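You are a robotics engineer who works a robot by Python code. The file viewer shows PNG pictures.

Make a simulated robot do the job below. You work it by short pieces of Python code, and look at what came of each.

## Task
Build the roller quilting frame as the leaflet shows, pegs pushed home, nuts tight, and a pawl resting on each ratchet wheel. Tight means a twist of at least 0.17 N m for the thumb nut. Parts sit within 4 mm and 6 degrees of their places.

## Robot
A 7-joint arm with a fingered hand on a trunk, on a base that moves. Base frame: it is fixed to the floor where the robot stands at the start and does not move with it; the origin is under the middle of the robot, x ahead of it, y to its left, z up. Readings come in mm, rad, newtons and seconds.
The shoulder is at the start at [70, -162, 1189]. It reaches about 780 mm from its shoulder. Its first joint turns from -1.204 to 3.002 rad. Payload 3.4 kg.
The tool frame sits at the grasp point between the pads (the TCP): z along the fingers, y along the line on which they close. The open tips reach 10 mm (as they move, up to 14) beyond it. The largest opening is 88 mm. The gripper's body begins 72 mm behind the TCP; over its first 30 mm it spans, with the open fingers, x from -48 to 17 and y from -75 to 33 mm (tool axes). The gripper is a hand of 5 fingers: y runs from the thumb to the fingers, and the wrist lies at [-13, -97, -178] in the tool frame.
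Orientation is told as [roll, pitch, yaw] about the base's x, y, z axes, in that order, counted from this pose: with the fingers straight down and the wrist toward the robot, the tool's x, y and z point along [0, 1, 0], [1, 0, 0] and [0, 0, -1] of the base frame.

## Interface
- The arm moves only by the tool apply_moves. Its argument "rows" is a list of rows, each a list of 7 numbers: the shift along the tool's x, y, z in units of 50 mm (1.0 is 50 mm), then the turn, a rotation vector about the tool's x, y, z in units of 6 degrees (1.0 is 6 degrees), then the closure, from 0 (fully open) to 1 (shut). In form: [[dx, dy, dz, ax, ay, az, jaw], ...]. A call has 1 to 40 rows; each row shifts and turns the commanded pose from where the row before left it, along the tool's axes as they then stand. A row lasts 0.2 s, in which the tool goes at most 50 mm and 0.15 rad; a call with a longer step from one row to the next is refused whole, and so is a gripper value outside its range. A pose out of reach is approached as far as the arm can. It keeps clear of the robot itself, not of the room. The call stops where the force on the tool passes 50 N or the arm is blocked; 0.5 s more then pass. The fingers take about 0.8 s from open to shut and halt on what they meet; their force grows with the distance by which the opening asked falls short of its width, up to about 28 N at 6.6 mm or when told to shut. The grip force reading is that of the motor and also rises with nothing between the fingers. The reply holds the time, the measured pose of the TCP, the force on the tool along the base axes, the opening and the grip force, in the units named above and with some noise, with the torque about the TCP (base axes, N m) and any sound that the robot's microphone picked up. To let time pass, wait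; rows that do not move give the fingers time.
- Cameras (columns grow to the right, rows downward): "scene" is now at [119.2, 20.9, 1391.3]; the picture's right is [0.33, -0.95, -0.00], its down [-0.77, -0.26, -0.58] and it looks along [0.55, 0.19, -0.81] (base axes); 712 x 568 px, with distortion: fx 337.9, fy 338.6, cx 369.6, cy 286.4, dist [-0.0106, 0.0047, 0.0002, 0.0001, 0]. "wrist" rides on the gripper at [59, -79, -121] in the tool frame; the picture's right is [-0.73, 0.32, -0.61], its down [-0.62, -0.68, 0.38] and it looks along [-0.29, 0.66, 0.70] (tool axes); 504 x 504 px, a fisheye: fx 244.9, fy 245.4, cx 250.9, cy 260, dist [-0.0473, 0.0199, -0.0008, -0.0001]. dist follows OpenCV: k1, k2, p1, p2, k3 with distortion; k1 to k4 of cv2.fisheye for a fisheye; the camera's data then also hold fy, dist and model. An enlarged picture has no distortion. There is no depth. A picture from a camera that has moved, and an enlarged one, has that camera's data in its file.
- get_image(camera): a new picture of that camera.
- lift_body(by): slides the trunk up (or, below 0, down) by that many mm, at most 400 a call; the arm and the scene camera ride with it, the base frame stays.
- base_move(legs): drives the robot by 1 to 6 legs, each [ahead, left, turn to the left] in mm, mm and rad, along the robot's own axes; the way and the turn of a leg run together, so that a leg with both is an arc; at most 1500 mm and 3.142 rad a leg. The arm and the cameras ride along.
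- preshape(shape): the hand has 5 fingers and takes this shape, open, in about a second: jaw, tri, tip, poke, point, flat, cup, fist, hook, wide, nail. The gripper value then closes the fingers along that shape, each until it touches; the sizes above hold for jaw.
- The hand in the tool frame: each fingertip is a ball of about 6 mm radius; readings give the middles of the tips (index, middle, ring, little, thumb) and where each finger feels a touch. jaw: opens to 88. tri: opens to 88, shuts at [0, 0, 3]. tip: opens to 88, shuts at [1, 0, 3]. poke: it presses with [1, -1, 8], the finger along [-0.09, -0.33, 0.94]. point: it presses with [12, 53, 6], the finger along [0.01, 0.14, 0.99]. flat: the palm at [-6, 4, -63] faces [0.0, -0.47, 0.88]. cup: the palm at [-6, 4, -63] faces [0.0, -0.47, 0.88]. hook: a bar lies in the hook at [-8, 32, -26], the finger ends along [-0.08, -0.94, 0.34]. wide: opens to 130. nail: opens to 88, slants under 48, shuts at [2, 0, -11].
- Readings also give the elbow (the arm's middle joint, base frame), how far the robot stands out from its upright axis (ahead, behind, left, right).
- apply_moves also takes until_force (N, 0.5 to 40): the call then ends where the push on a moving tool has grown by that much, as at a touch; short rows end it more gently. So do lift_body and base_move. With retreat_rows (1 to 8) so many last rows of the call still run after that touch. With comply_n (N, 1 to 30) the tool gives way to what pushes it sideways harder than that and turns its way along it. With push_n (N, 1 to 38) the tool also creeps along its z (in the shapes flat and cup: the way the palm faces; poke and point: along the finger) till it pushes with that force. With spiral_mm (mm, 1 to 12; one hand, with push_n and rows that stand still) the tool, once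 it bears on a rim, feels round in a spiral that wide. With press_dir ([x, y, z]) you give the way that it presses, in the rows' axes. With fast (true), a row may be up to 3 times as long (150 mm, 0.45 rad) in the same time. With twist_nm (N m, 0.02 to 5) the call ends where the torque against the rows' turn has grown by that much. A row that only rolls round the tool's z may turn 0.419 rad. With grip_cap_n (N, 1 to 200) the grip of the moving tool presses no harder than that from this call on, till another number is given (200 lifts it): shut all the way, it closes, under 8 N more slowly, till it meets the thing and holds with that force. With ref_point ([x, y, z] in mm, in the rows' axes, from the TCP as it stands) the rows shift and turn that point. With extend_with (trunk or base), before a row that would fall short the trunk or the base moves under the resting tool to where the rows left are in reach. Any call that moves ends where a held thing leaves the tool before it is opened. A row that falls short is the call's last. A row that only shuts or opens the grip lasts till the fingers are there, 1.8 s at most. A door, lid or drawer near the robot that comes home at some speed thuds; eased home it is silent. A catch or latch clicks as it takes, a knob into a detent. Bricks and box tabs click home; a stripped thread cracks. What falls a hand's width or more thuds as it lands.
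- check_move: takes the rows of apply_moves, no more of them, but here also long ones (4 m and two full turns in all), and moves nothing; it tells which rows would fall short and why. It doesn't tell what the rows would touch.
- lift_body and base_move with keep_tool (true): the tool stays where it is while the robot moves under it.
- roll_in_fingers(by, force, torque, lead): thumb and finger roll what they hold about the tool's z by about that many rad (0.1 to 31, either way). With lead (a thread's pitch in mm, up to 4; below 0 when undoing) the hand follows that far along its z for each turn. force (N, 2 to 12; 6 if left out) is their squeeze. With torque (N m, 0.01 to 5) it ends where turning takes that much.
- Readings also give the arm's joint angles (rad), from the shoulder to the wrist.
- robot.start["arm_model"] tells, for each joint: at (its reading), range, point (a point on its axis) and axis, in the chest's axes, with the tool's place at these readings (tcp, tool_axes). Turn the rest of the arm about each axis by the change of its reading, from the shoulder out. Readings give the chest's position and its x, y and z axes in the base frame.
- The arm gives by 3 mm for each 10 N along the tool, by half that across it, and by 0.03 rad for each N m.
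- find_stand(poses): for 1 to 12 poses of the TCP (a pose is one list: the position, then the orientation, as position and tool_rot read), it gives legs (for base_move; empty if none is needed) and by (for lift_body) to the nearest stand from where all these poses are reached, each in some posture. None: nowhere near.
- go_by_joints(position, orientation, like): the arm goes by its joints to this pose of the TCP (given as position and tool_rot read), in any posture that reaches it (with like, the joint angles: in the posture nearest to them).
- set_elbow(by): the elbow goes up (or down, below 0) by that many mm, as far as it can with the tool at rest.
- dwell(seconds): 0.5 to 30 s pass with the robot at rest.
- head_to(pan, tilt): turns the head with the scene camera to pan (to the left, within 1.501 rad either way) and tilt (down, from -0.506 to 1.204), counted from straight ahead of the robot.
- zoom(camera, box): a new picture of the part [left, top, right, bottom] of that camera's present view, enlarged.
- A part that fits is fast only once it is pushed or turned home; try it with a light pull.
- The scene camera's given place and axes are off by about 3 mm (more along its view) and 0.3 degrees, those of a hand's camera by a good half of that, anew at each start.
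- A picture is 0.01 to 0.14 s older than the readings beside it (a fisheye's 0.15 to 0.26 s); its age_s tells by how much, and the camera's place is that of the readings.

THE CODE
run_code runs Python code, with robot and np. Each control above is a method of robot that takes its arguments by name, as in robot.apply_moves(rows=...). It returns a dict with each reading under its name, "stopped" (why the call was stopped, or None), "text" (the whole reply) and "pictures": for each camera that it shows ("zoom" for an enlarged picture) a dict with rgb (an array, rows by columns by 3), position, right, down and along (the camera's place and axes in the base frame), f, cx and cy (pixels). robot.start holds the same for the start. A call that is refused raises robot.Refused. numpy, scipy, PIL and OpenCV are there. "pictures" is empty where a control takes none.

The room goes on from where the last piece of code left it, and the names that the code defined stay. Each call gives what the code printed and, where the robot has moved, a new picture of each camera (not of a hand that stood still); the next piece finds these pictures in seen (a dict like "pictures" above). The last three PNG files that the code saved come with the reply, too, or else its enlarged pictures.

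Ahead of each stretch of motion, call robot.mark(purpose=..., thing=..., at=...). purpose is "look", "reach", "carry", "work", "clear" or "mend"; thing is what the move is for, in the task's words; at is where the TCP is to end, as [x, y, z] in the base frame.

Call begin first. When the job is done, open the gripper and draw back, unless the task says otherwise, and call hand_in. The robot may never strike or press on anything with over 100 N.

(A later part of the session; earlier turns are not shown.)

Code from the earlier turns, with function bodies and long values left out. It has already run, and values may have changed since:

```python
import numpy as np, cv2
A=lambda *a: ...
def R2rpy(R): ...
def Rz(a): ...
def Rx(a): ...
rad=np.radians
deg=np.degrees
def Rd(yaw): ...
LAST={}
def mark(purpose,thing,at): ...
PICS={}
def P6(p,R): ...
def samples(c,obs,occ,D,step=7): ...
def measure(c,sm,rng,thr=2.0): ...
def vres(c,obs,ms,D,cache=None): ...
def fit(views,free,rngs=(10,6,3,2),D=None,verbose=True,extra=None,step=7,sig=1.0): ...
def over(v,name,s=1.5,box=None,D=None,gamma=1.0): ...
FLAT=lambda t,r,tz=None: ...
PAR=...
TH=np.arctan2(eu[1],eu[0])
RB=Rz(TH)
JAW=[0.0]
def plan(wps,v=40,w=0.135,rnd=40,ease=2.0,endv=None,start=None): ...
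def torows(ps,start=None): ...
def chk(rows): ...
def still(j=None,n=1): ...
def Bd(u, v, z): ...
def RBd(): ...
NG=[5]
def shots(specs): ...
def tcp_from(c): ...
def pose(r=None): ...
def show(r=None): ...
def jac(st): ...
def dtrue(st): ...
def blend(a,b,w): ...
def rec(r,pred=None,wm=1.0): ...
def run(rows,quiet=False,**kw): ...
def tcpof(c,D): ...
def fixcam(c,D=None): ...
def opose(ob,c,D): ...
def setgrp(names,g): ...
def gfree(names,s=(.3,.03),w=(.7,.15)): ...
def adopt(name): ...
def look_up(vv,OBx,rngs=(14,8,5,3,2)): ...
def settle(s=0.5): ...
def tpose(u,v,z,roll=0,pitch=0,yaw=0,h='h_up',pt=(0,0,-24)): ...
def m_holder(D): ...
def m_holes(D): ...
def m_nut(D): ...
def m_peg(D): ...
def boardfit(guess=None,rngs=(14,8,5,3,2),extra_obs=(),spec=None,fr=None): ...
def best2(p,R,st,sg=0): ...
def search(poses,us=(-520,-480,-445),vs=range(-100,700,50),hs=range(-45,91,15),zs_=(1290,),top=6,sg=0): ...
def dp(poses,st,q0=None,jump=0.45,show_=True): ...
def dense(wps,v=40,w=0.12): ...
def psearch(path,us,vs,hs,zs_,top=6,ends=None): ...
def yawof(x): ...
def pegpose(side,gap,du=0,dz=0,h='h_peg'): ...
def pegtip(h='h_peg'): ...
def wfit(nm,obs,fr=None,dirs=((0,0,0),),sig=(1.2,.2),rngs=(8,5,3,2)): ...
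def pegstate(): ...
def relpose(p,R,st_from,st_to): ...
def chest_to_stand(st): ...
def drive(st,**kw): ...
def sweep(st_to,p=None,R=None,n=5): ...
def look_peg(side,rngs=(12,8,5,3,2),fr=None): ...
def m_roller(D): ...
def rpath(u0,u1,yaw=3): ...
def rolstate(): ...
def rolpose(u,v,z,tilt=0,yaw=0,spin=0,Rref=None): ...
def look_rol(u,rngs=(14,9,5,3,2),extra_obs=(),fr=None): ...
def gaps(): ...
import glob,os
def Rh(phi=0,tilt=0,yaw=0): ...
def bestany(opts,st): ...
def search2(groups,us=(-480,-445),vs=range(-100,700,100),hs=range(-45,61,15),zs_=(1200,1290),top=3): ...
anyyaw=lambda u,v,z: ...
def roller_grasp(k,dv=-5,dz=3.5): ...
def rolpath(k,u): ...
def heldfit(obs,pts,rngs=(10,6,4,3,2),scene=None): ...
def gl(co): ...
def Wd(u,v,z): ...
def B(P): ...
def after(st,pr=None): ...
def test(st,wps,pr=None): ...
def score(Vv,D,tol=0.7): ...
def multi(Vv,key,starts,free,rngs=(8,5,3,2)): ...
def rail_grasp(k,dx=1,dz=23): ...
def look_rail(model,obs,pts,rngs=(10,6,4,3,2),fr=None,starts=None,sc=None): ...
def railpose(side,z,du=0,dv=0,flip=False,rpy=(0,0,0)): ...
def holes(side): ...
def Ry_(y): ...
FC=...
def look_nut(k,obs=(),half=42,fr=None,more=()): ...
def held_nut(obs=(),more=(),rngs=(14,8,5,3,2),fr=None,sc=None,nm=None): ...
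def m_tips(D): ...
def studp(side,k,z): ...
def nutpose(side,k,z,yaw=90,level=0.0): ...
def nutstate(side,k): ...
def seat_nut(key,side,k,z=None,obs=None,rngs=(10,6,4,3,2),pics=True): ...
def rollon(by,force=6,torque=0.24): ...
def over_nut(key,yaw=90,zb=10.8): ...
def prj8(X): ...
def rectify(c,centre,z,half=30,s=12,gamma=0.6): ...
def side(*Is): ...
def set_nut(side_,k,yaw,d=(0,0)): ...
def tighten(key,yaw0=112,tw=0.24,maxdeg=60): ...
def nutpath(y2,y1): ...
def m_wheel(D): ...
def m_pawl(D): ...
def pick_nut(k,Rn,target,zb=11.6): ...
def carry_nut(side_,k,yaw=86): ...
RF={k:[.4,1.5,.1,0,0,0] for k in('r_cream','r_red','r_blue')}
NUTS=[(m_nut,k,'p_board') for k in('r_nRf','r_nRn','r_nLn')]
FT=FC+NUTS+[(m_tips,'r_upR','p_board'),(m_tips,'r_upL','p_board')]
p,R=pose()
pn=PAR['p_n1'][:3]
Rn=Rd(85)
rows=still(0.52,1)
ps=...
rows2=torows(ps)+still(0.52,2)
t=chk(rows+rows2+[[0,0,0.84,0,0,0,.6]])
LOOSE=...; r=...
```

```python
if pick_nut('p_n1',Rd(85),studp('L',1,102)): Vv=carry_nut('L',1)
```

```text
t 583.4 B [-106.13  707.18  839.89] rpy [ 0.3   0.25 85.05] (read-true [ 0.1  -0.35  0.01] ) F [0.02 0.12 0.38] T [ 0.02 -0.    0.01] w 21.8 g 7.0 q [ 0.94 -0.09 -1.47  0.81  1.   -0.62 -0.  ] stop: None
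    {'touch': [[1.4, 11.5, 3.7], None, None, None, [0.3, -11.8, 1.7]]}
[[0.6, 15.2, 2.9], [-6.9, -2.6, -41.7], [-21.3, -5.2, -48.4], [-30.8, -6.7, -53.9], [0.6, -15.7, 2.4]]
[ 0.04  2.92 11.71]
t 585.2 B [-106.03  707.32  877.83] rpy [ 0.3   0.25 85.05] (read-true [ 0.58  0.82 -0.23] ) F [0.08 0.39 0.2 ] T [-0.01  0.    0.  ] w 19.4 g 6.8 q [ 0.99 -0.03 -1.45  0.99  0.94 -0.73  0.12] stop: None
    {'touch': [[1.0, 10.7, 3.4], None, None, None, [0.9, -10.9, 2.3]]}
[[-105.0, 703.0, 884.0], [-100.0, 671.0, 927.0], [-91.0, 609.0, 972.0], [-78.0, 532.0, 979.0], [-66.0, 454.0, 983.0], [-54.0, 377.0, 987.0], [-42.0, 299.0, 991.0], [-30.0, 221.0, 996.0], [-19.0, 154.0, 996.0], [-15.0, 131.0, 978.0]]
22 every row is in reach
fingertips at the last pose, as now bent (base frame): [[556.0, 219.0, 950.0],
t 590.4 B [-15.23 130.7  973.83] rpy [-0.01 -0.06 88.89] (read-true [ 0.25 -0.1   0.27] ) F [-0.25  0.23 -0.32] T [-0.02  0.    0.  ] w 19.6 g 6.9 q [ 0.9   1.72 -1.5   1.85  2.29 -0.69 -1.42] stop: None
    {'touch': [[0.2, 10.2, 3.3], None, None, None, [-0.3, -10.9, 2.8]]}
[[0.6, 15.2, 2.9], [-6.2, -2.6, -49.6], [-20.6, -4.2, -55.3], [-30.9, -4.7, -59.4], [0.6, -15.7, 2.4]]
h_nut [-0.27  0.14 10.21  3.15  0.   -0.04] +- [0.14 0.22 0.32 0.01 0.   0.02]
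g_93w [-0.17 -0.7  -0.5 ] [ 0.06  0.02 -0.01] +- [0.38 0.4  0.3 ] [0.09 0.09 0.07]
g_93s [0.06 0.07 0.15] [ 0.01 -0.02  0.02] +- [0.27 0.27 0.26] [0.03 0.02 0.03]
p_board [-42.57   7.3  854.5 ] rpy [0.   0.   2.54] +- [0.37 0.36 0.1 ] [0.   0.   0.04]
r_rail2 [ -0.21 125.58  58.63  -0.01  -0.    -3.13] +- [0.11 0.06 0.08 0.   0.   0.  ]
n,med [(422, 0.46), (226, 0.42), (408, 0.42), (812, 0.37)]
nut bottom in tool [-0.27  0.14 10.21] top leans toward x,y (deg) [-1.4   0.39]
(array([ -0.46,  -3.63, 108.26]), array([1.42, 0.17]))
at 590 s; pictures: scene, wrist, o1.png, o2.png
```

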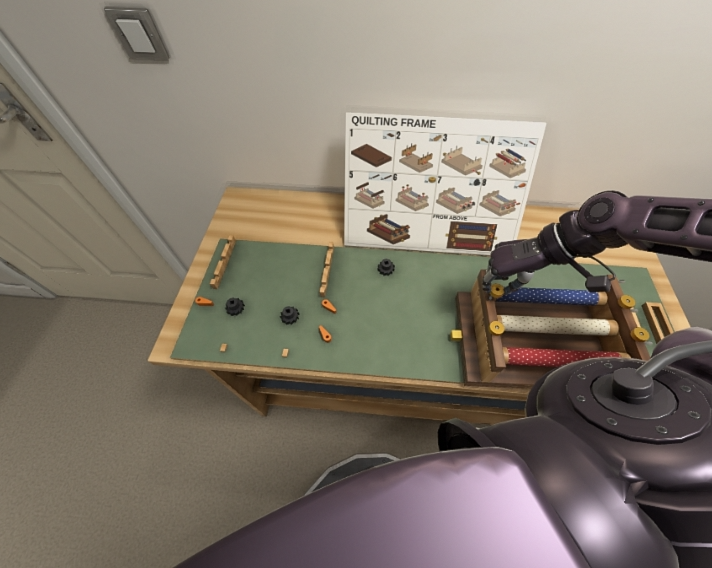

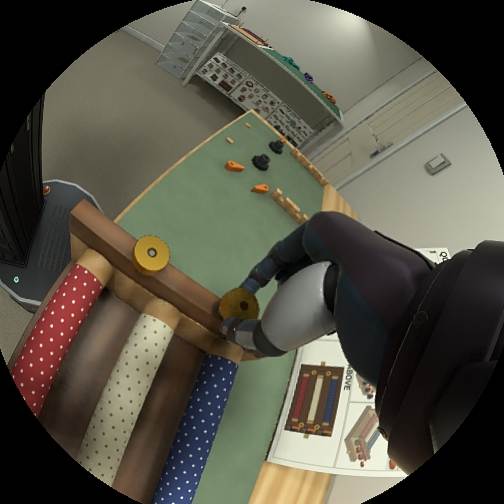

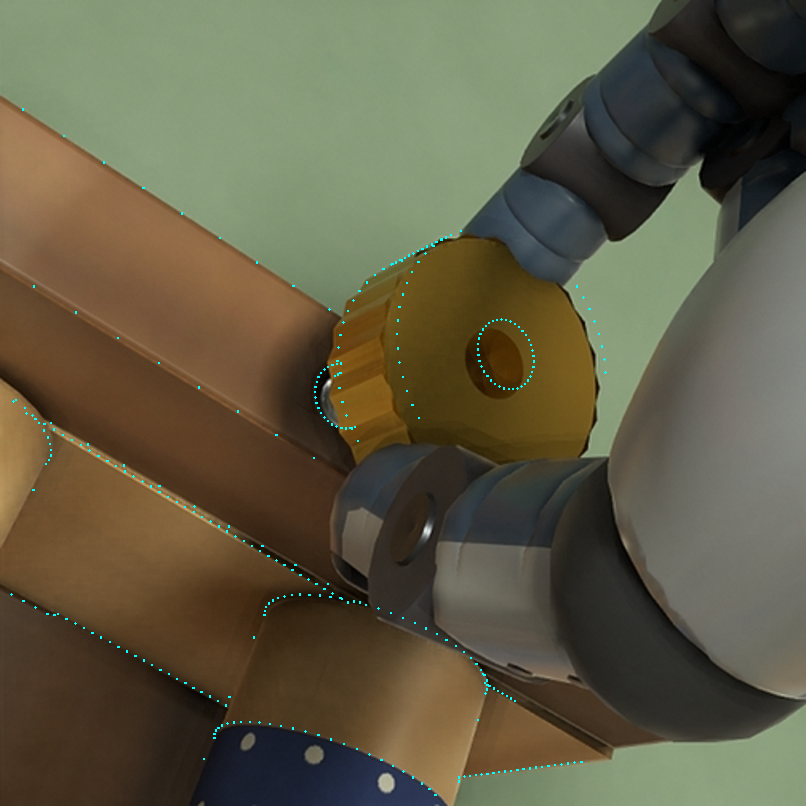

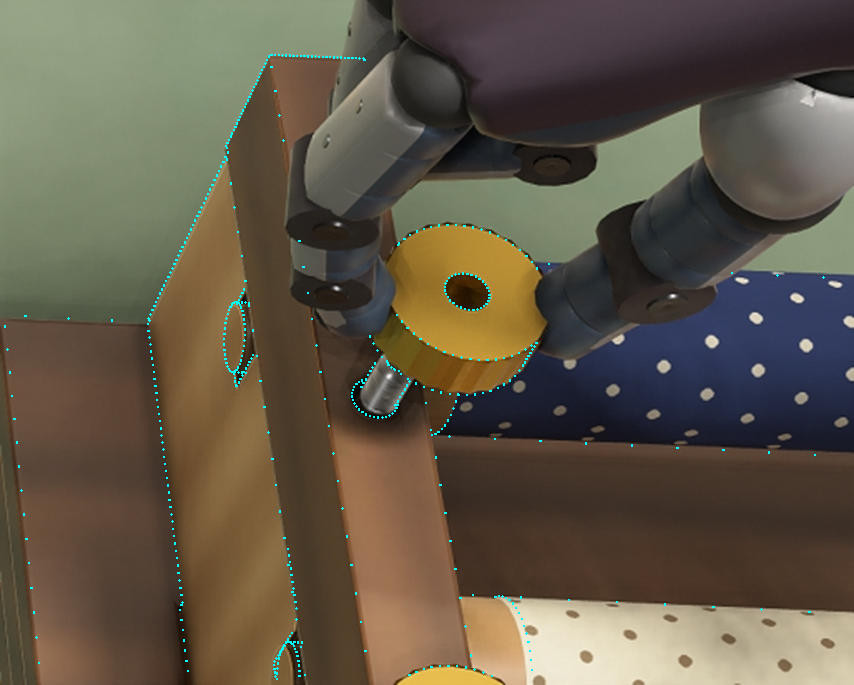

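```python
nm=[k for k in PICS if k.startswith('s%d_'%NG[0])]
PAR['h_nut']=P6(A(0.3,-0.9,11.4),Rx(np.pi))
Vv=held_nut(FT,nm=nm,fr={**RF,'p_board':FLAT(.5,.2,.1)},rngs=(12,8,6,4,3,2)); print(nutstate('L',1))
```

```text
h_nut [-0.3  -0.45 11.35  3.14  0.   -0.02] +- [0.15 0.2  0.27 0.01 0.   0.01]
g_93w [ 0.45 -0.39 -0.56] [0.   0.17 0.06] +- [0.34 0.36 0.29] [0.08 0.08 0.07]
g_93s [0.04 0.05 0.04] [ 0.01 -0.02  0.  ] +- [0.27 0.27 0.26] [0.02 0.02 0.03]
r_cream [ 0.95  0.61 50.25  0.    0.01  0.  ] +- [0.13 0.1  0.09 0.   0.   0.  ]
r_red [-65.25  -0.29  50.33  -0.    -0.11   0.  ] +- [0.14 0.14 0.1  0.   0.   0.  ]
r_blue [66.56  0.65 50.01  0.   -0.1  -0.  ] +- [0.12 0.08 0.09 0.   0.   0.  ]
p_board [-42.81   7.31 854.51] rpy [0.  0.  2.5] +- [0.33 0.32 0.1 ] [0.   0.   0.04]
n,med [(427, 0.46), (292, 0.55), (413, 0.42), (821, 0.41)]
nut bottom in tool [-0.3  -0.45 11.35] top leans toward x,y (deg) [-0.7  -0.25]
(array([  0.34,  -4.09, 107.06]), array([ 0.84, -0.4 ]))
at 590 s; pictures: o1.png, o2.png
```

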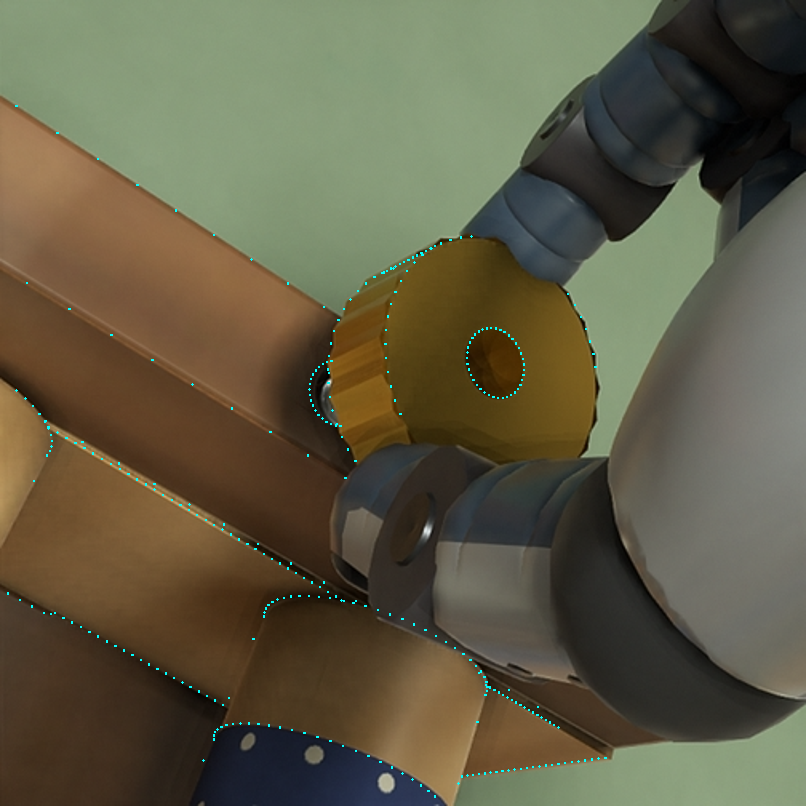

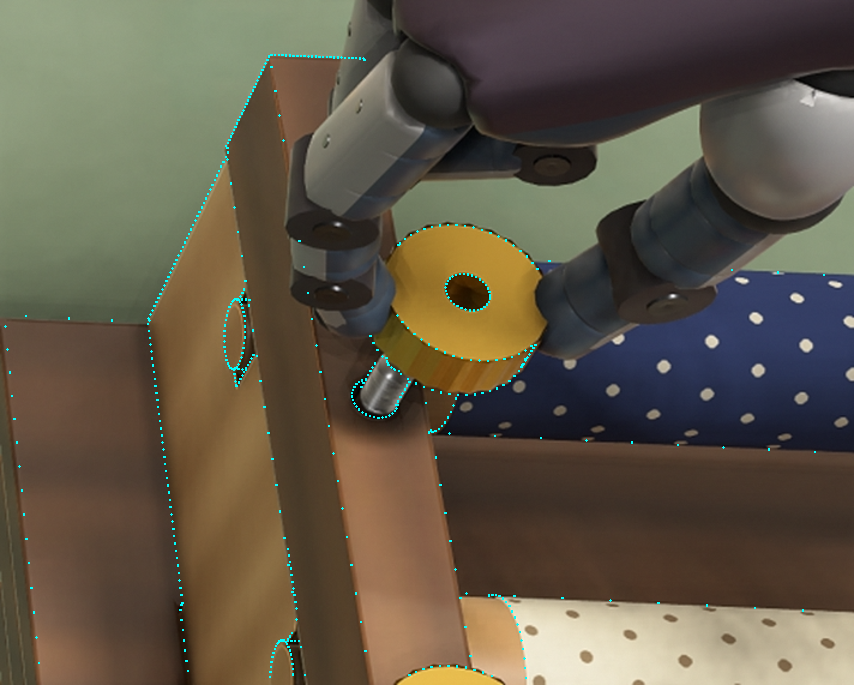

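```python
Vv=set_nut('L',1,86,(0.0,0.0))
```

```text
t 594.2 B [-15.16 135.27 956.03] rpy [-0.01 -0.1  88.86] (read-true [-0.14  0.01 -0.33] ) F [-0.4  0.5 -0.3] T [ 0.01 -0.01 -0.01] w 20.3 g 7.0 q [ 0.88  1.68 -1.52  1.83  2.3  -0.64 -1.45] stop: stopped in row 15: the force on the tool changed by as much as was asked; the commanded pose now lies on the row's line, as far along as the tool got
    {'touch': [[1.2, 11.1, 3.6], None, None, None, [0.6, -12.0, 1.3]], 'stopped in row 15': "the force on the tool changed by as much as was asked; the commanded pose now lies on the row's line, as far along as the tool got"}
t 594.7 B [-15.16 135.27 956.03] rpy [-0.01 -0.1  88.86] (read-true [-0.43  0.58 -0.53] ) F [ 0.43 -0.8   0.13] T [ 0.04 -0.02 -0.03] w 20.3 g 7.0 q [ 0.88  1.68 -1.52  1.84  2.29 -0.64 -1.45] stop: None
    {'touch': [[1.0, 11.0, 3.2], None, None, None, [0.9, -12.3, 1.6]]}
h_nut [ 0.25 -1.11 10.43  3.14  0.   -0.03] +- [0.13 0.19 0.25 0.01 0.   0.01]
g_94w [0.09 0.13 0.03] [ 0.05 -0.05 -0.12] +- [0.13 0.16 0.28] [0.08 0.09 0.06]
g_94s [0.24 0.03 0.2 ] [ 0.01 -0.04 -0.03] +- [0.23 0.22 0.25] [0.02 0.02 0.02]
n,med [(362, 0.44), (254, 0.46), (364, 0.42), (763, 0.46)]
nut bottom in tool [ 0.25 -1.11 10.43] top leans toward x,y (deg) [-1.04 -0.19]
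(array([-0.17,  0.43, 90.76]), array([ 0.94, -0.39]))
at 595 s; pictures: scene, wrist, o1.png, o2.png
```

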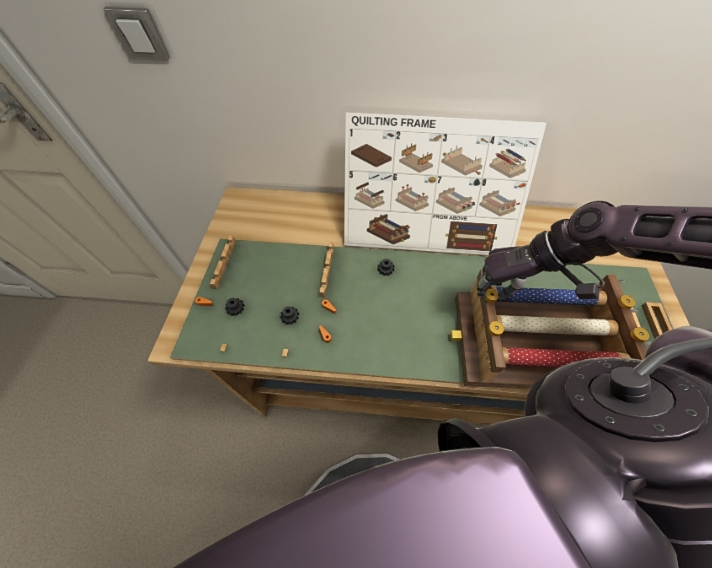

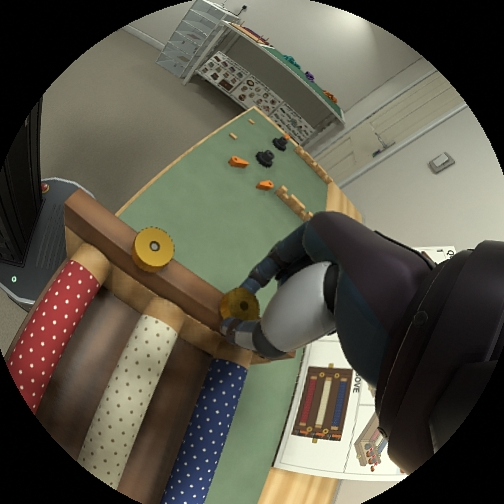

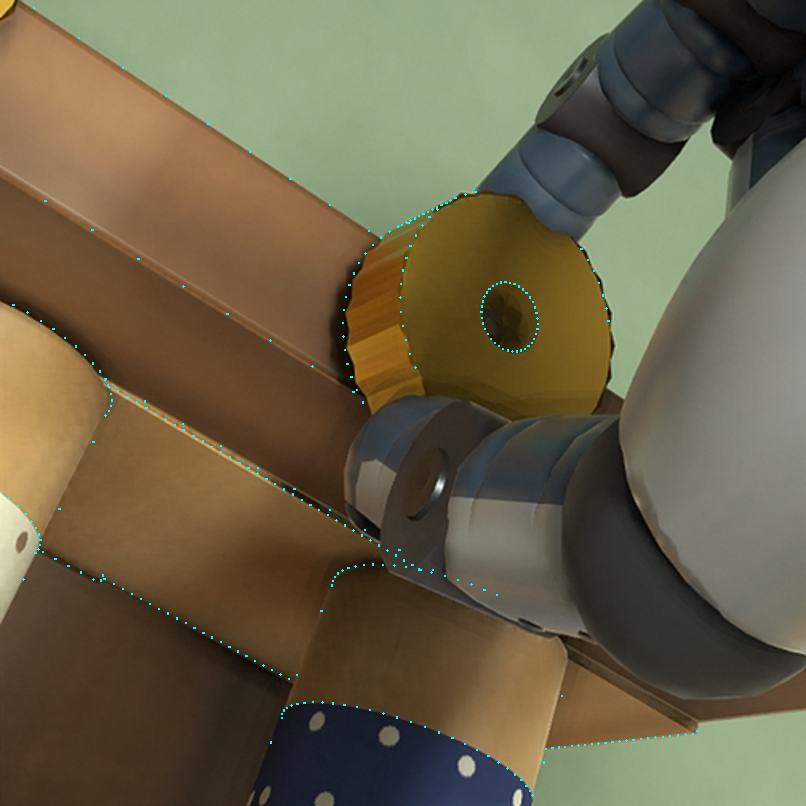

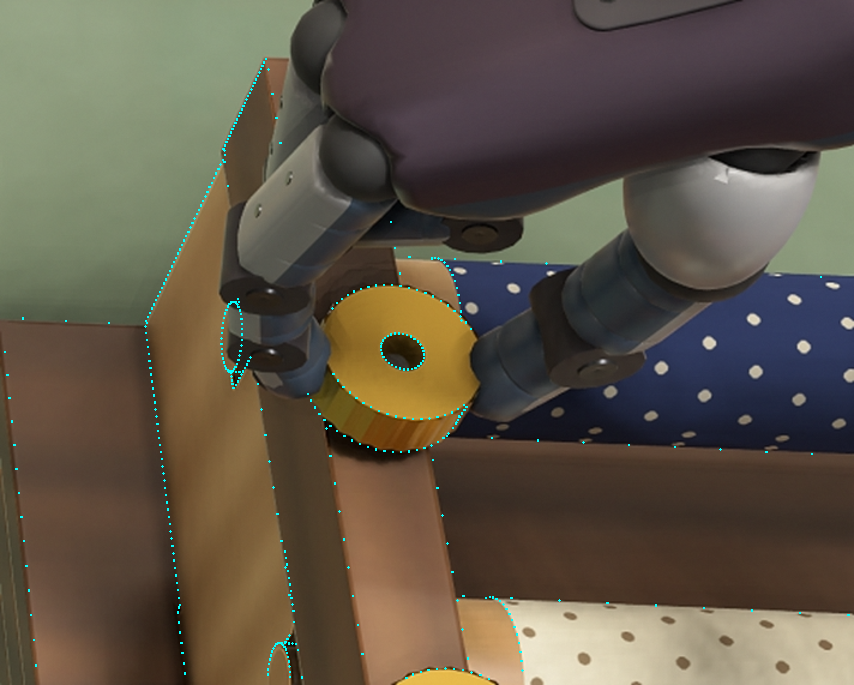

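```python
mark('work','thumb nut',studp('L',1,98.5))
r=robot.roll_in_fingers(by=18.0,force=6,lead=1.0); rec(r); show(); print(LAST['fingertips'])
Vv=seat_nut('r_nLf','L',1,z=88.5)
if PAR['r_nLf'][2]<88.9 and not r['stopped']: r=tighten('r_nLf',yaw0=110,tw=0.24,maxdeg=66)
```

```text
t 646.2 B [-15.25 134.26 953.17] rpy [-0.64 -0.26 88.38] (read-true [-0.11 -0.2  -0.37] ) F [-0.45  0.3   0.  ] T [-0.03 -0.    0.  ] w 26.7 g 0.0 q [ 0.87  1.68 -1.53  1.84  2.31 -0.62 -1.46] stop: None
    {'fingers rolled': 18.012, 'strokes': 26}
[[7.7, 16.9, 2.8], [-6.7, -2.6, -42.9], [-20.3, -5.2, -50.1], [-31.2, -5.3, -54.8], [-7.3, -18.2, 2.1]]
r_nLf [ 32.97 125.38  88.37] [0.56 0.78 0.  ] gap to rail top 2.00 | rail [ -0.2  125.44  58.62] -179.4 | board [-42.94   7.27 854.5 ] 2.56
nut bottom in tool [-0.02 -1.12 10.35]
t 649.4 B [-15.51 134.64 953.13] rpy [  0.13   0.05 112.57] (read-true [ 0.03 -0.66 -0.43] ) F [-0.27  0.03  0.11] T [0.01 0.01 0.01] w 16.8 g 27.5 q [ 0.91  1.57 -1.47  1.69  2.26 -0.98 -1.73] stop: None
    {'touch': [[0.7, 11.2, 2.7], None, None, None, [-1.1, -11.2, 3.0]]}
[[1.2, 13.1, 2.7], [-6.5, -2.4, -44.3], [-20.8, -7.3, -49.7], [-30.1, -6.8, -55.4], [-0.7, -14.8, 2.4]]
t 655.1 B [-15.01 133.94 952.9 ] rpy [ 0.24  0.57 56.13] (read-true [-0.08  0.37 -0.3 ] ) F [ 1.41 -0.1   0.2 ] T [ 0.01 -0.02  0.19] w 16.3 g 27.9 q [ 0.5   1.77 -1.3   2.05  1.52 -0.15 -0.23] stop: stopped in row 20: the torque grew by the amount asked; the commanded pose is now the measured one
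    {'touch': [[-0.1, 10.5, 2.5], None, None, None, [-1.3, -12.9, 2.3]], 'stopped in row 20': 'the torque grew by the amount asked; the commanded pose is now the measured one'}
[[-0.4, 13.0, 2.6], [-6.6, -2.2, -49.6], [-21.1, -2.5, -54.9], [-31.0, -4.7, -59.4], [-0.7, -14.8, 2.4]]
turned 56.4 deg; Tz 0.19 before 0.01
at 655 s; pictures: scene, wrist, o1.png, o2.png
```

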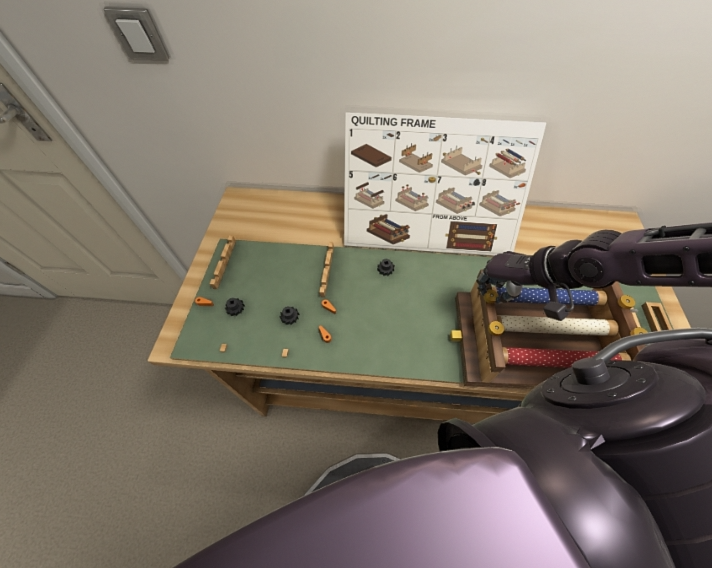

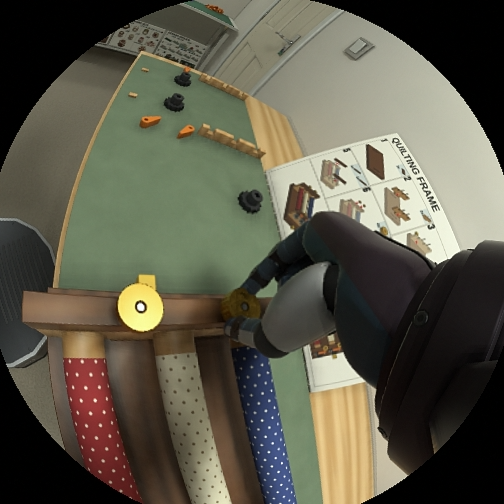

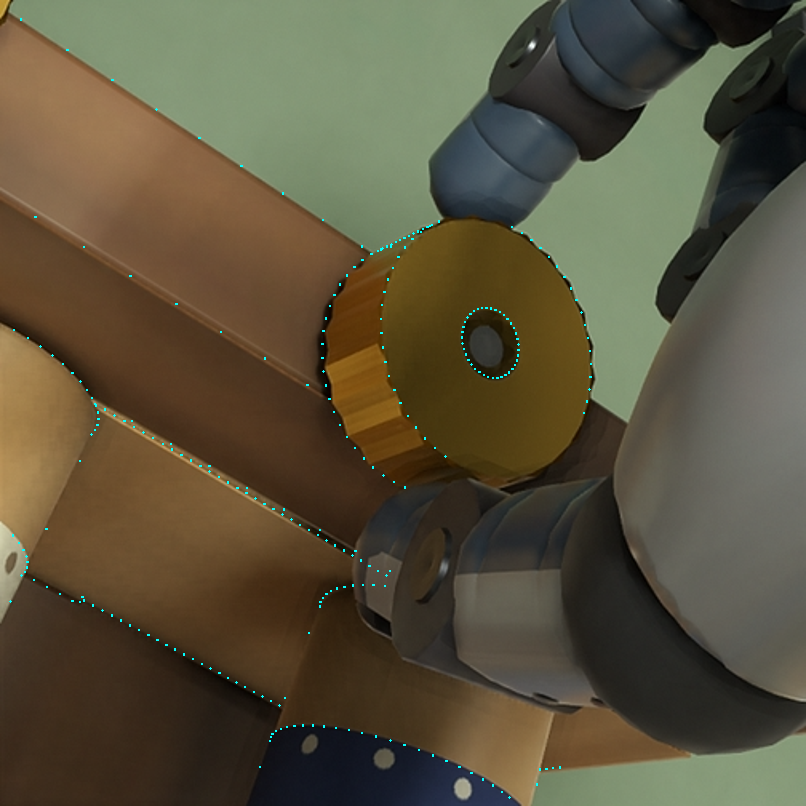

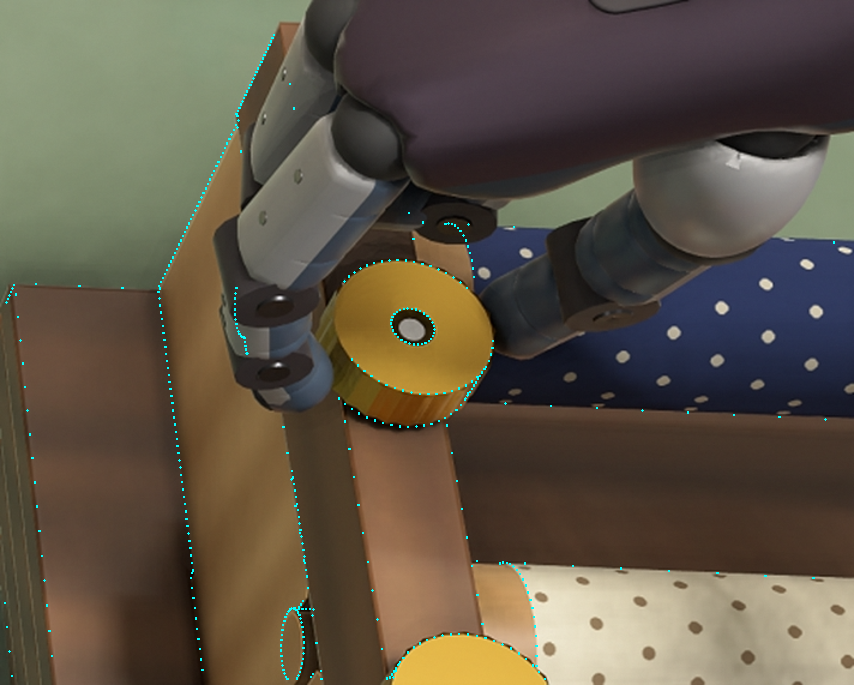

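```python
y0=deg(R2rpy(pose()[1])[2])
r=run([[0,0,0,0,0,0.3,1]]*5+still(1,1),twist_nm=0.10); print(LAST['fingertips'])
print('turned',round(y0-deg(R2rpy(pose()[1])[2]),1),'Tz',LAST['wrist_torque'][2])
```

```text
t 657.9 B [-16.44 136.37 953.39] rpy [ 0.13  0.38 48.41] (read-true [ 0.36 -0.41  0.11] ) F [ 0.19 -0.55  1.7 ] T [ 0.06 -0.01  0.27] w 15.6 g 28.1 q [ 0.77  1.77 -1.55  2.1   0.89 -0.23  0.47] stop: stopped in row 6: the torque grew by the amount asked; the commanded pose is now the measured one
    {'touch': [[0.0, 11.5, 3.5], None, None, None, [0.8, -12.4, 2.1]], 'stopped in row 6': 'the torque grew by the amount asked; the commanded pose is now the measured one'}
[[0.7, 14.3, 2.8], [-6.6, -2.2, -49.6], [-21.1, -2.5, -54.9], [-31.0, -4.7, -59.4], [0.1, -15.0, 2.1]]
turned 7.7 Tz 0.27
at 658 s; pictures: scene, wrist
```

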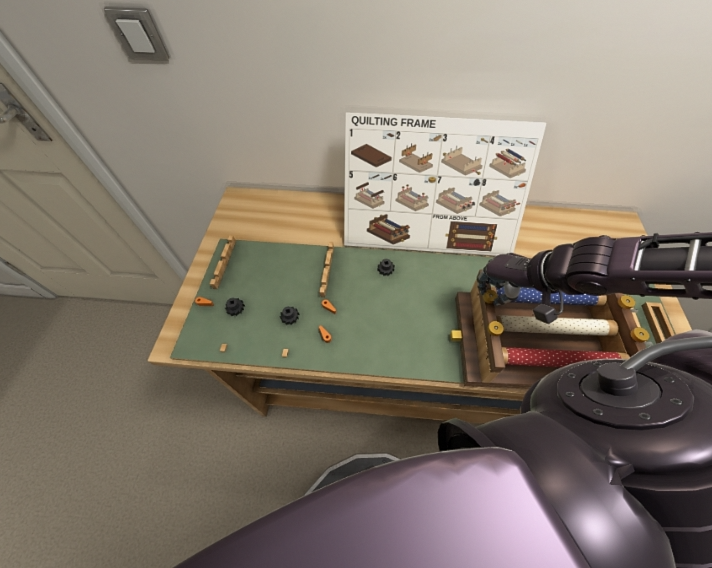

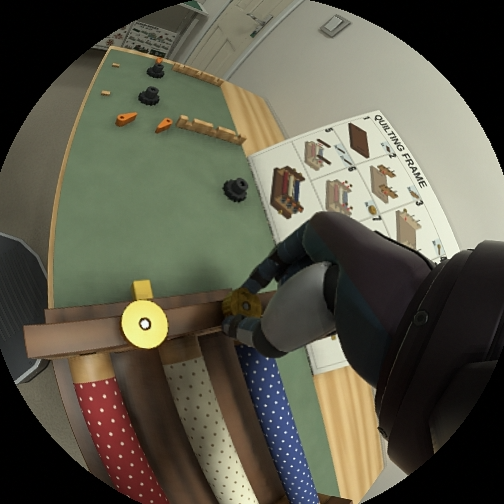

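```python
NUTS=[(m_nut,k,'p_board') for k in('r_nRf','r_nRn','r_nLn','r_nLf')]; FT=FC+NUTS
# spin of the squares, from the views taken at the first nut
D=dict(PAR); D['p_board']=P6(Wd(-40.6,8.6,854.5),Rz(TH+rad(3.52)))
for k,dv in (('r_cream',1.1),('r_red',.6),('r_blue',1.1)): D[k]=PAR[k].copy(); D[k][1]=dv
D['r_rail1']=PAR['r_rail1'].copy(); D['r_rail1'][:2]=(-.7,-124.6); D['r_rail1'][5]=rad(1.0)
Vs=[(PICS[k],FC) for k in('sq0','sq1','sq2','sq3','s75_0','s75_1')]
fit(Vs,{**{k:[.4,.7,.2,0,rad(8),0] for k in('r_cream','r_red','r_blue')},'roller':[0,0,.1,0,.5,.5,.5],'r_pegR':[.3,1,.3,0,0,rad(1)],'pin':[.3,.3,0,.2],'r_rail1':[.3,.3,.1,0,0,rad(.3)],**gfree(['sq0'],w=(2,.15))},rngs=(8,5,3,2),step=6,D=D)
print({k:round(deg(D[k][4]),1) for k in('r_red','r_cream','r_blue')})
side(over(Vs[0],'t_',s=1.2,D=D),over(Vs[1],'t_',s=1.2,D=D)).save('o1.png'); side(over(Vs[2],'t_',s=1.2,D=D),over(Vs[3],'t_',s=1.2,D=D)).save('o2.png'); os.remove('t_.png')
```

```text
r_cream [ 0.91  0.19 50.16  0.   -0.16  0.  ] +- [0.14 0.22 0.19 0.   0.01 0.  ]
r_red [-65.26  -0.38  50.3   -0.    -0.13   0.  ] +- [0.19 0.27 0.2  0.   0.04 0.  ]
r_blue [66.81  0.79 50.03  0.    0.03 -0.  ] +- [0.17 0.25 0.19 0.   0.02 0.  ]
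roller [ 15.15 232.11   6.01  17.83  18.98   7.44  25.05] +- [0.   0.   0.08 0.   0.22 0.11 0.18]
r_pegR [  -0.4  -171.99  -12.16   -0.01    0.      0.01] +- [0.14 0.07 0.29 0.   0.   0.01]
pin [26.25 17.02 22.    2.92] +- [0.15 0.2  0.   0.06]
r_rail1 [  -0.52 -125.16   58.33   -0.01    0.      0.02] +- [0.16 0.09 0.09 0.   0.   0.  ]
g_75w [-1.68 -0.23 -0.72] [ 0.07 -0.13 -0.16] +- [0.17 0.12 0.17] [0.06 0.09 0.04]
n,med [(180, 0.41), (301, 0.47), (195, 0.51), (159, 0.31), (590, 0.54), (320, 0.57)]
{'r_red': np.float64(-7.5), 'r_cream': np.float64(-8.9), 'r_blue': np.float64(2.0)}
at 658 s; pictures: o1.png, o2.png
```

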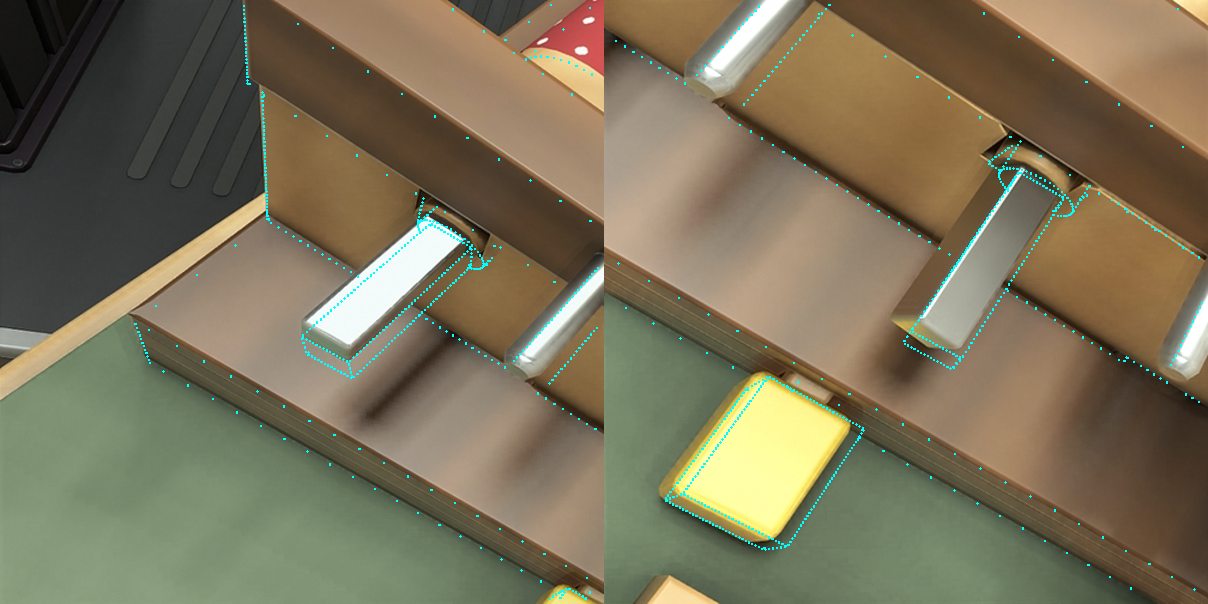

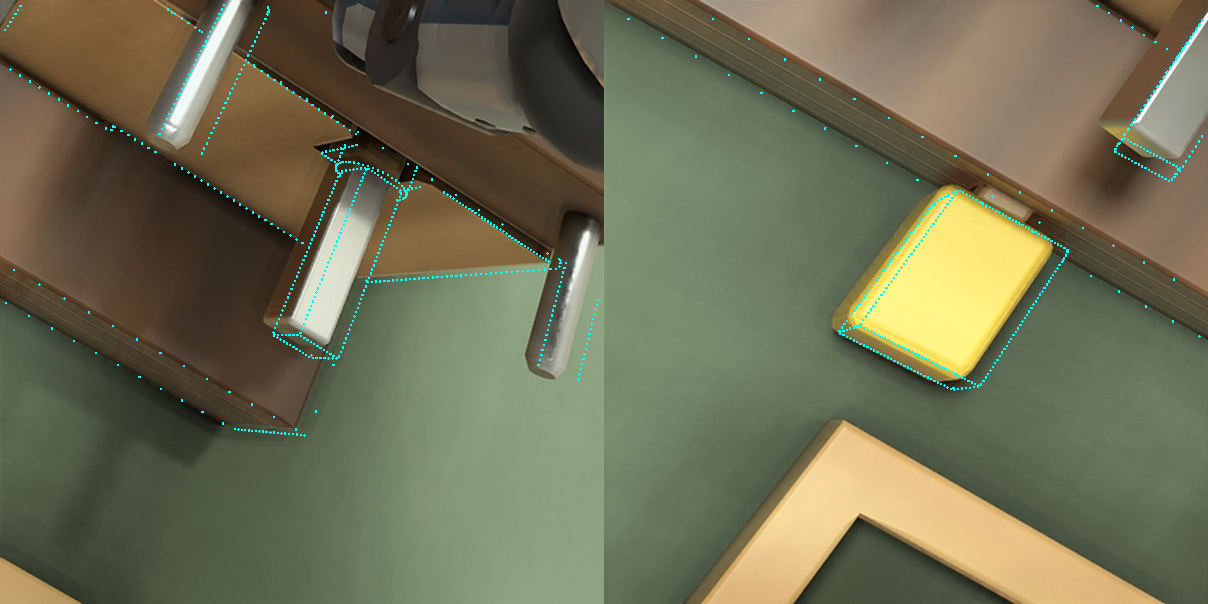

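```python
sq=['sq0','sq1','sq2','sq3']; setgrp(sq,'sq')
D=dict(PAR); D['p_board']=P6(Wd(-40.6,8.6,854.5),Rz(TH+rad(3.52)))
for k,dv in (('r_cream',.8),('r_red',.3),('r_blue',.8)): D[k]=PAR[k].copy(); D[k][1]=dv
D['r_rail1']=PAR['r_rail1'].copy(); D['r_rail1'][:2]=(-.7,-124.6); D['r_rail1'][5]=rad(1.0)
Vs=[(PICS[k],FC) for k in sq]
fit(Vs,{**gfree(sq,w=(1,.15))},rngs=(8,5,3,2),step=7,D=D,verbose=False)
def spinscan(key,views,D,angs=range(-45,45,5)):
    sc=[]
    for a in angs:
        E_=dict(D); E_[key]=D[key].copy(); E_[key][3:]=(0,rad(a),0); n=0
        for c,obs in views:
            ob=[o_ for o_ in obs if o_[1]==key]; occ=[o_ for o_ in obs if o_[1]!=key]
            sm=[s for s in samples(c,ob,occ,E_,4) if 8<=s[1]<20]; ms=measure(c,sm,3)
            if ms: n+=np.exp(-(vres(c,ob,ms,E_)/1.5)**2).sum()
        sc.append(n)
    return list(angs)[int(np.argmax(sc))],np.round(sc).astype(int)
for key,v in (('r_red',Vs[0]),('r_cream',Vs[1]),('r_blue',Vs[2])):
    a,sc=spinscan(key,[v],D); print(key,a,sc); D[key][3:]=(0,rad(a),0)
fit(Vs,{**{k:[.4,.7,.2,0,rad(8),0] for k in('r_cream','r_red','r_blue')},'roller':[0,0,.1,0,.5,.5,.5],'r_pegR':[.3,1,.3,0,0,rad(1)],'pin':[.3,.3,0,.2],'r_rail1':[.3,.3,.1,0,0,rad(.3)],**gfree(sq,w=(1,.15))},rngs=(6,4,3,2),step=6,D=D)
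print({k:round(deg(D[k][4]),1) for k in('r_red','r_cream','r_blue')})
side(over(Vs[0],'t_',s=1.2,D=D),over(Vs[1],'t_',s=1.2,D=D)).save('o1.png'); side(over(Vs[2],'t_',s=1.2,D=D),over(Vs[3],'t_',s=1.2,D=D)).save('o2.png'); os.remove('t_.png')
```

```text
r_red 20 [35 35 33 34 34 33 40 67 74 78 74 42 61 81 44 44 42 37]
r_cream 20 [52 40 35 49 57 48 32 29 41 53 60 68 52 71 51 52 56 55]
r_blue 0 [36 27 26 28 22 28 37 51 64 97 74 86 64 63 66 77 82 63]
r_cream [ 0.68  0.67 50.24  0.    0.33  0.  ] +- [0.11 0.23 0.2  0.   0.01 0.  ]
r_red [-65.14   0.34  50.34   0.     0.34   0.  ] +- [0.11 0.22 0.19 0.   0.02 0.  ]
r_blue [66.52  1.   49.99  0.    0.05  0.  ] +- [0.15 0.23 0.19 0.   0.02 0.  ]
roller [ 15.15 232.11   6.01  17.83  19.3    7.5   24.54] +- [0.   0.   0.07 0.   0.21 0.05 0.1 ]
r_pegR [  -0.45 -170.66  -12.05   -0.01    0.     -0.  ] +- [0.1  0.09 0.29 0.   0.   0.01]
pin [26.25 16.82 22.    2.99] +- [0.17 0.19 0.   0.04]
r_rail1 [  -0.63 -124.51   58.33   -0.01    0.      0.02] +- [0.16 0.08 0.1  0.   0.   0.  ]
g_sqw [ 0.12 -0.35  0.2 ] [ 0.07 -0.08  0.15] +- [0.16 0.12 0.16] [0.06 0.08 0.03]
n,med [(275, 0.34), (396, 0.35), (334, 0.21), (186, 0.58)]
{'r_red': np.float64(19.4), 'r_cream': np.float64(18.7), 'r_blue': np.float64(2.7)}
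at 658 s; pictures: o1.png, o2.png
```

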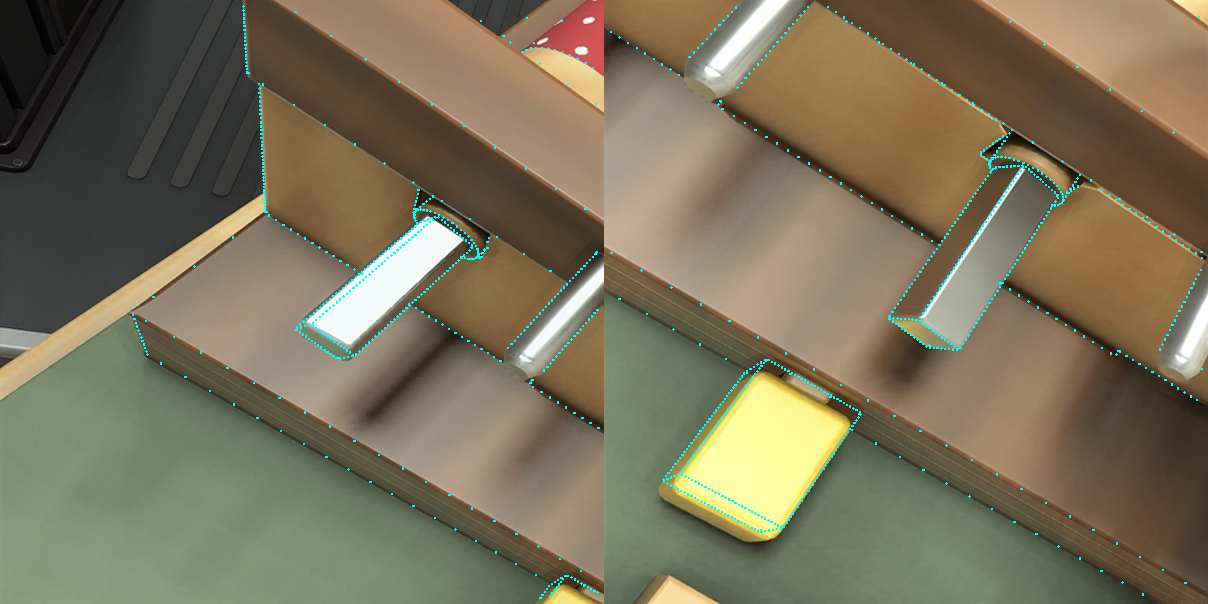

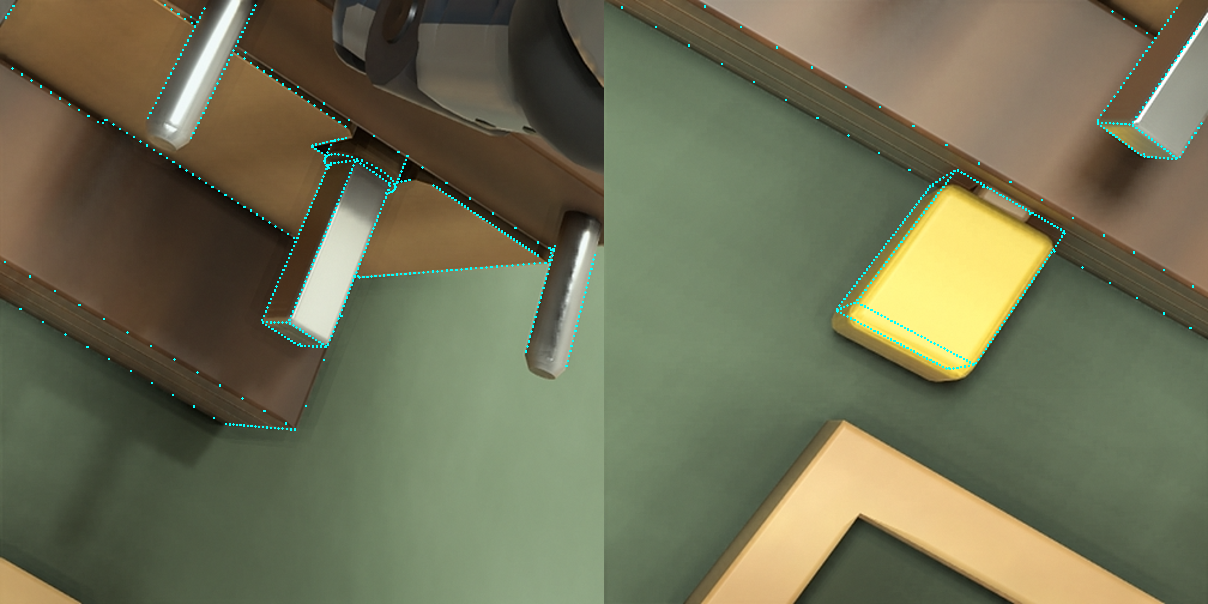

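```python
print(PAR['peg'])
def pegscan(key,views,D,sg):
    out=[]
    for dv in np.arange(168.5,176,0.5):
        E_=dict(D); E_[key]=D[key].copy(); E_[key][1]=sg*dv; n=0
        for c,obs in views:
            ob=[o_ for o_ in obs if o_[1]==key]; occ=[o_ for o_ in obs if o_[1]!=key]
            ms=measure(c,samples(c,ob,occ,E_,4),3)
            if ms: n+=np.exp(-(vres(c,ob,ms,E_)/1.5)**2).sum()
        out.append((dv,int(n)))
    print(out); return max(out,key=lambda t:t[1])[0]
dv=pegscan('r_pegR',[Vs[1],Vs[3]],D,-1); D['r_pegR'][1]=-dv
fit([Vs[1],Vs[3]],{'r_pegR':[.3,1,.5,0,rad(5),rad(1)]},rngs=(6,4,3,2),step=4,D=D)
Dsq=D; print('gap R',-D['r_pegR'][1]-PAR['peg'][1]/2-PAR['board'][1]/2)
over(Vs[3],'o1',s=1.6,D=D)
nm=shots([('scene',Bd(0,165,-10),30),('scene',Bd(0,100,30),70)]); Vp=[(PICS[k],FT) for k in nm]
fit(Vp,{'p_board':FLAT(1,.5,.1),**gfree(nm)},rngs=(8,5,3,2))
dv=pegscan('r_pegL',Vp[:1],PAR,1); PAR['r_pegL'][1]=dv
fit(Vp,{'r_pegL':[.3,1,.3,0,0,0]},rngs=(5,3,2),step=4); print('gap L',PAR['r_pegL'][1]-PAR['peg'][1]/2-PAR['board'][1]/2); over(Vp[0],'o2',s=1.4)
```

```text
[17.41 18.73  7.55 58.72]
[(np.float64(168.5), 141), (np.float64(169.0), 153), (np.float64(169.5), 197), (np.float64(170.0), 205), (np.float64(170.5), 210), (np.float64(171.0), 194), (np.float64(171.5), 248), (np.float64(172.0), 234), (np.float64(172.5), 243), (np.float64(173.0), 235), (np.float64(173.5), 199), (np.float64(174.0), 190), (np.float64(174.5), 230), (np.float64(175.0), 218), (np.float64(175.5), 161)]
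r_pegR [  -0.54 -171.45  -11.85   -0.01   -0.01   -0.  ] +- [0.05 0.07 0.46 0.   0.   0.01]
n,med [(538, 0.38), (280, 0.33)]
gap R 2.2426559435645856
p_board [-43.22   8.07 854.47] rpy [0.   0.   2.57] +- [0.45 0.43 0.1 ] [0.   0.   0.05]
g_96s [ 0.04 -0.06  0.21] [ 0.01 -0.01 -0.  ] +- [0.29 0.29 0.27] [0.03 0.03 0.03]
n,med [(231, 0.49), (509, 0.6)]
[(np.float64(168.5), 44), (np.float64(169.0), 75), (np.float64(169.5), 56), (np.float64(170.0), 95), (np.float64(170.5), 68), (np.float64(171.0), 41), (np.float64(171.5), 48), (np.float64(172.0), 43), (np.float64(172.5), 52), (np.float64(173.0), 49), (np.float64(173.5), 53), (np.float64(174.0), 44), (np.float64(174.5), 39), (np.float64(175.0), 42), (np.float64(175.5), 49)]
r_pegL [ -0.98 169.93 -12.47  -0.    -0.     3.14] +- [0.13 0.09 0.27 0.   0.   0.  ]
n,med [(383, 0.48), (770, 0.55)]
gap L 0.722264415897456
at 658 s; pictures: o1.png, o2.png
```

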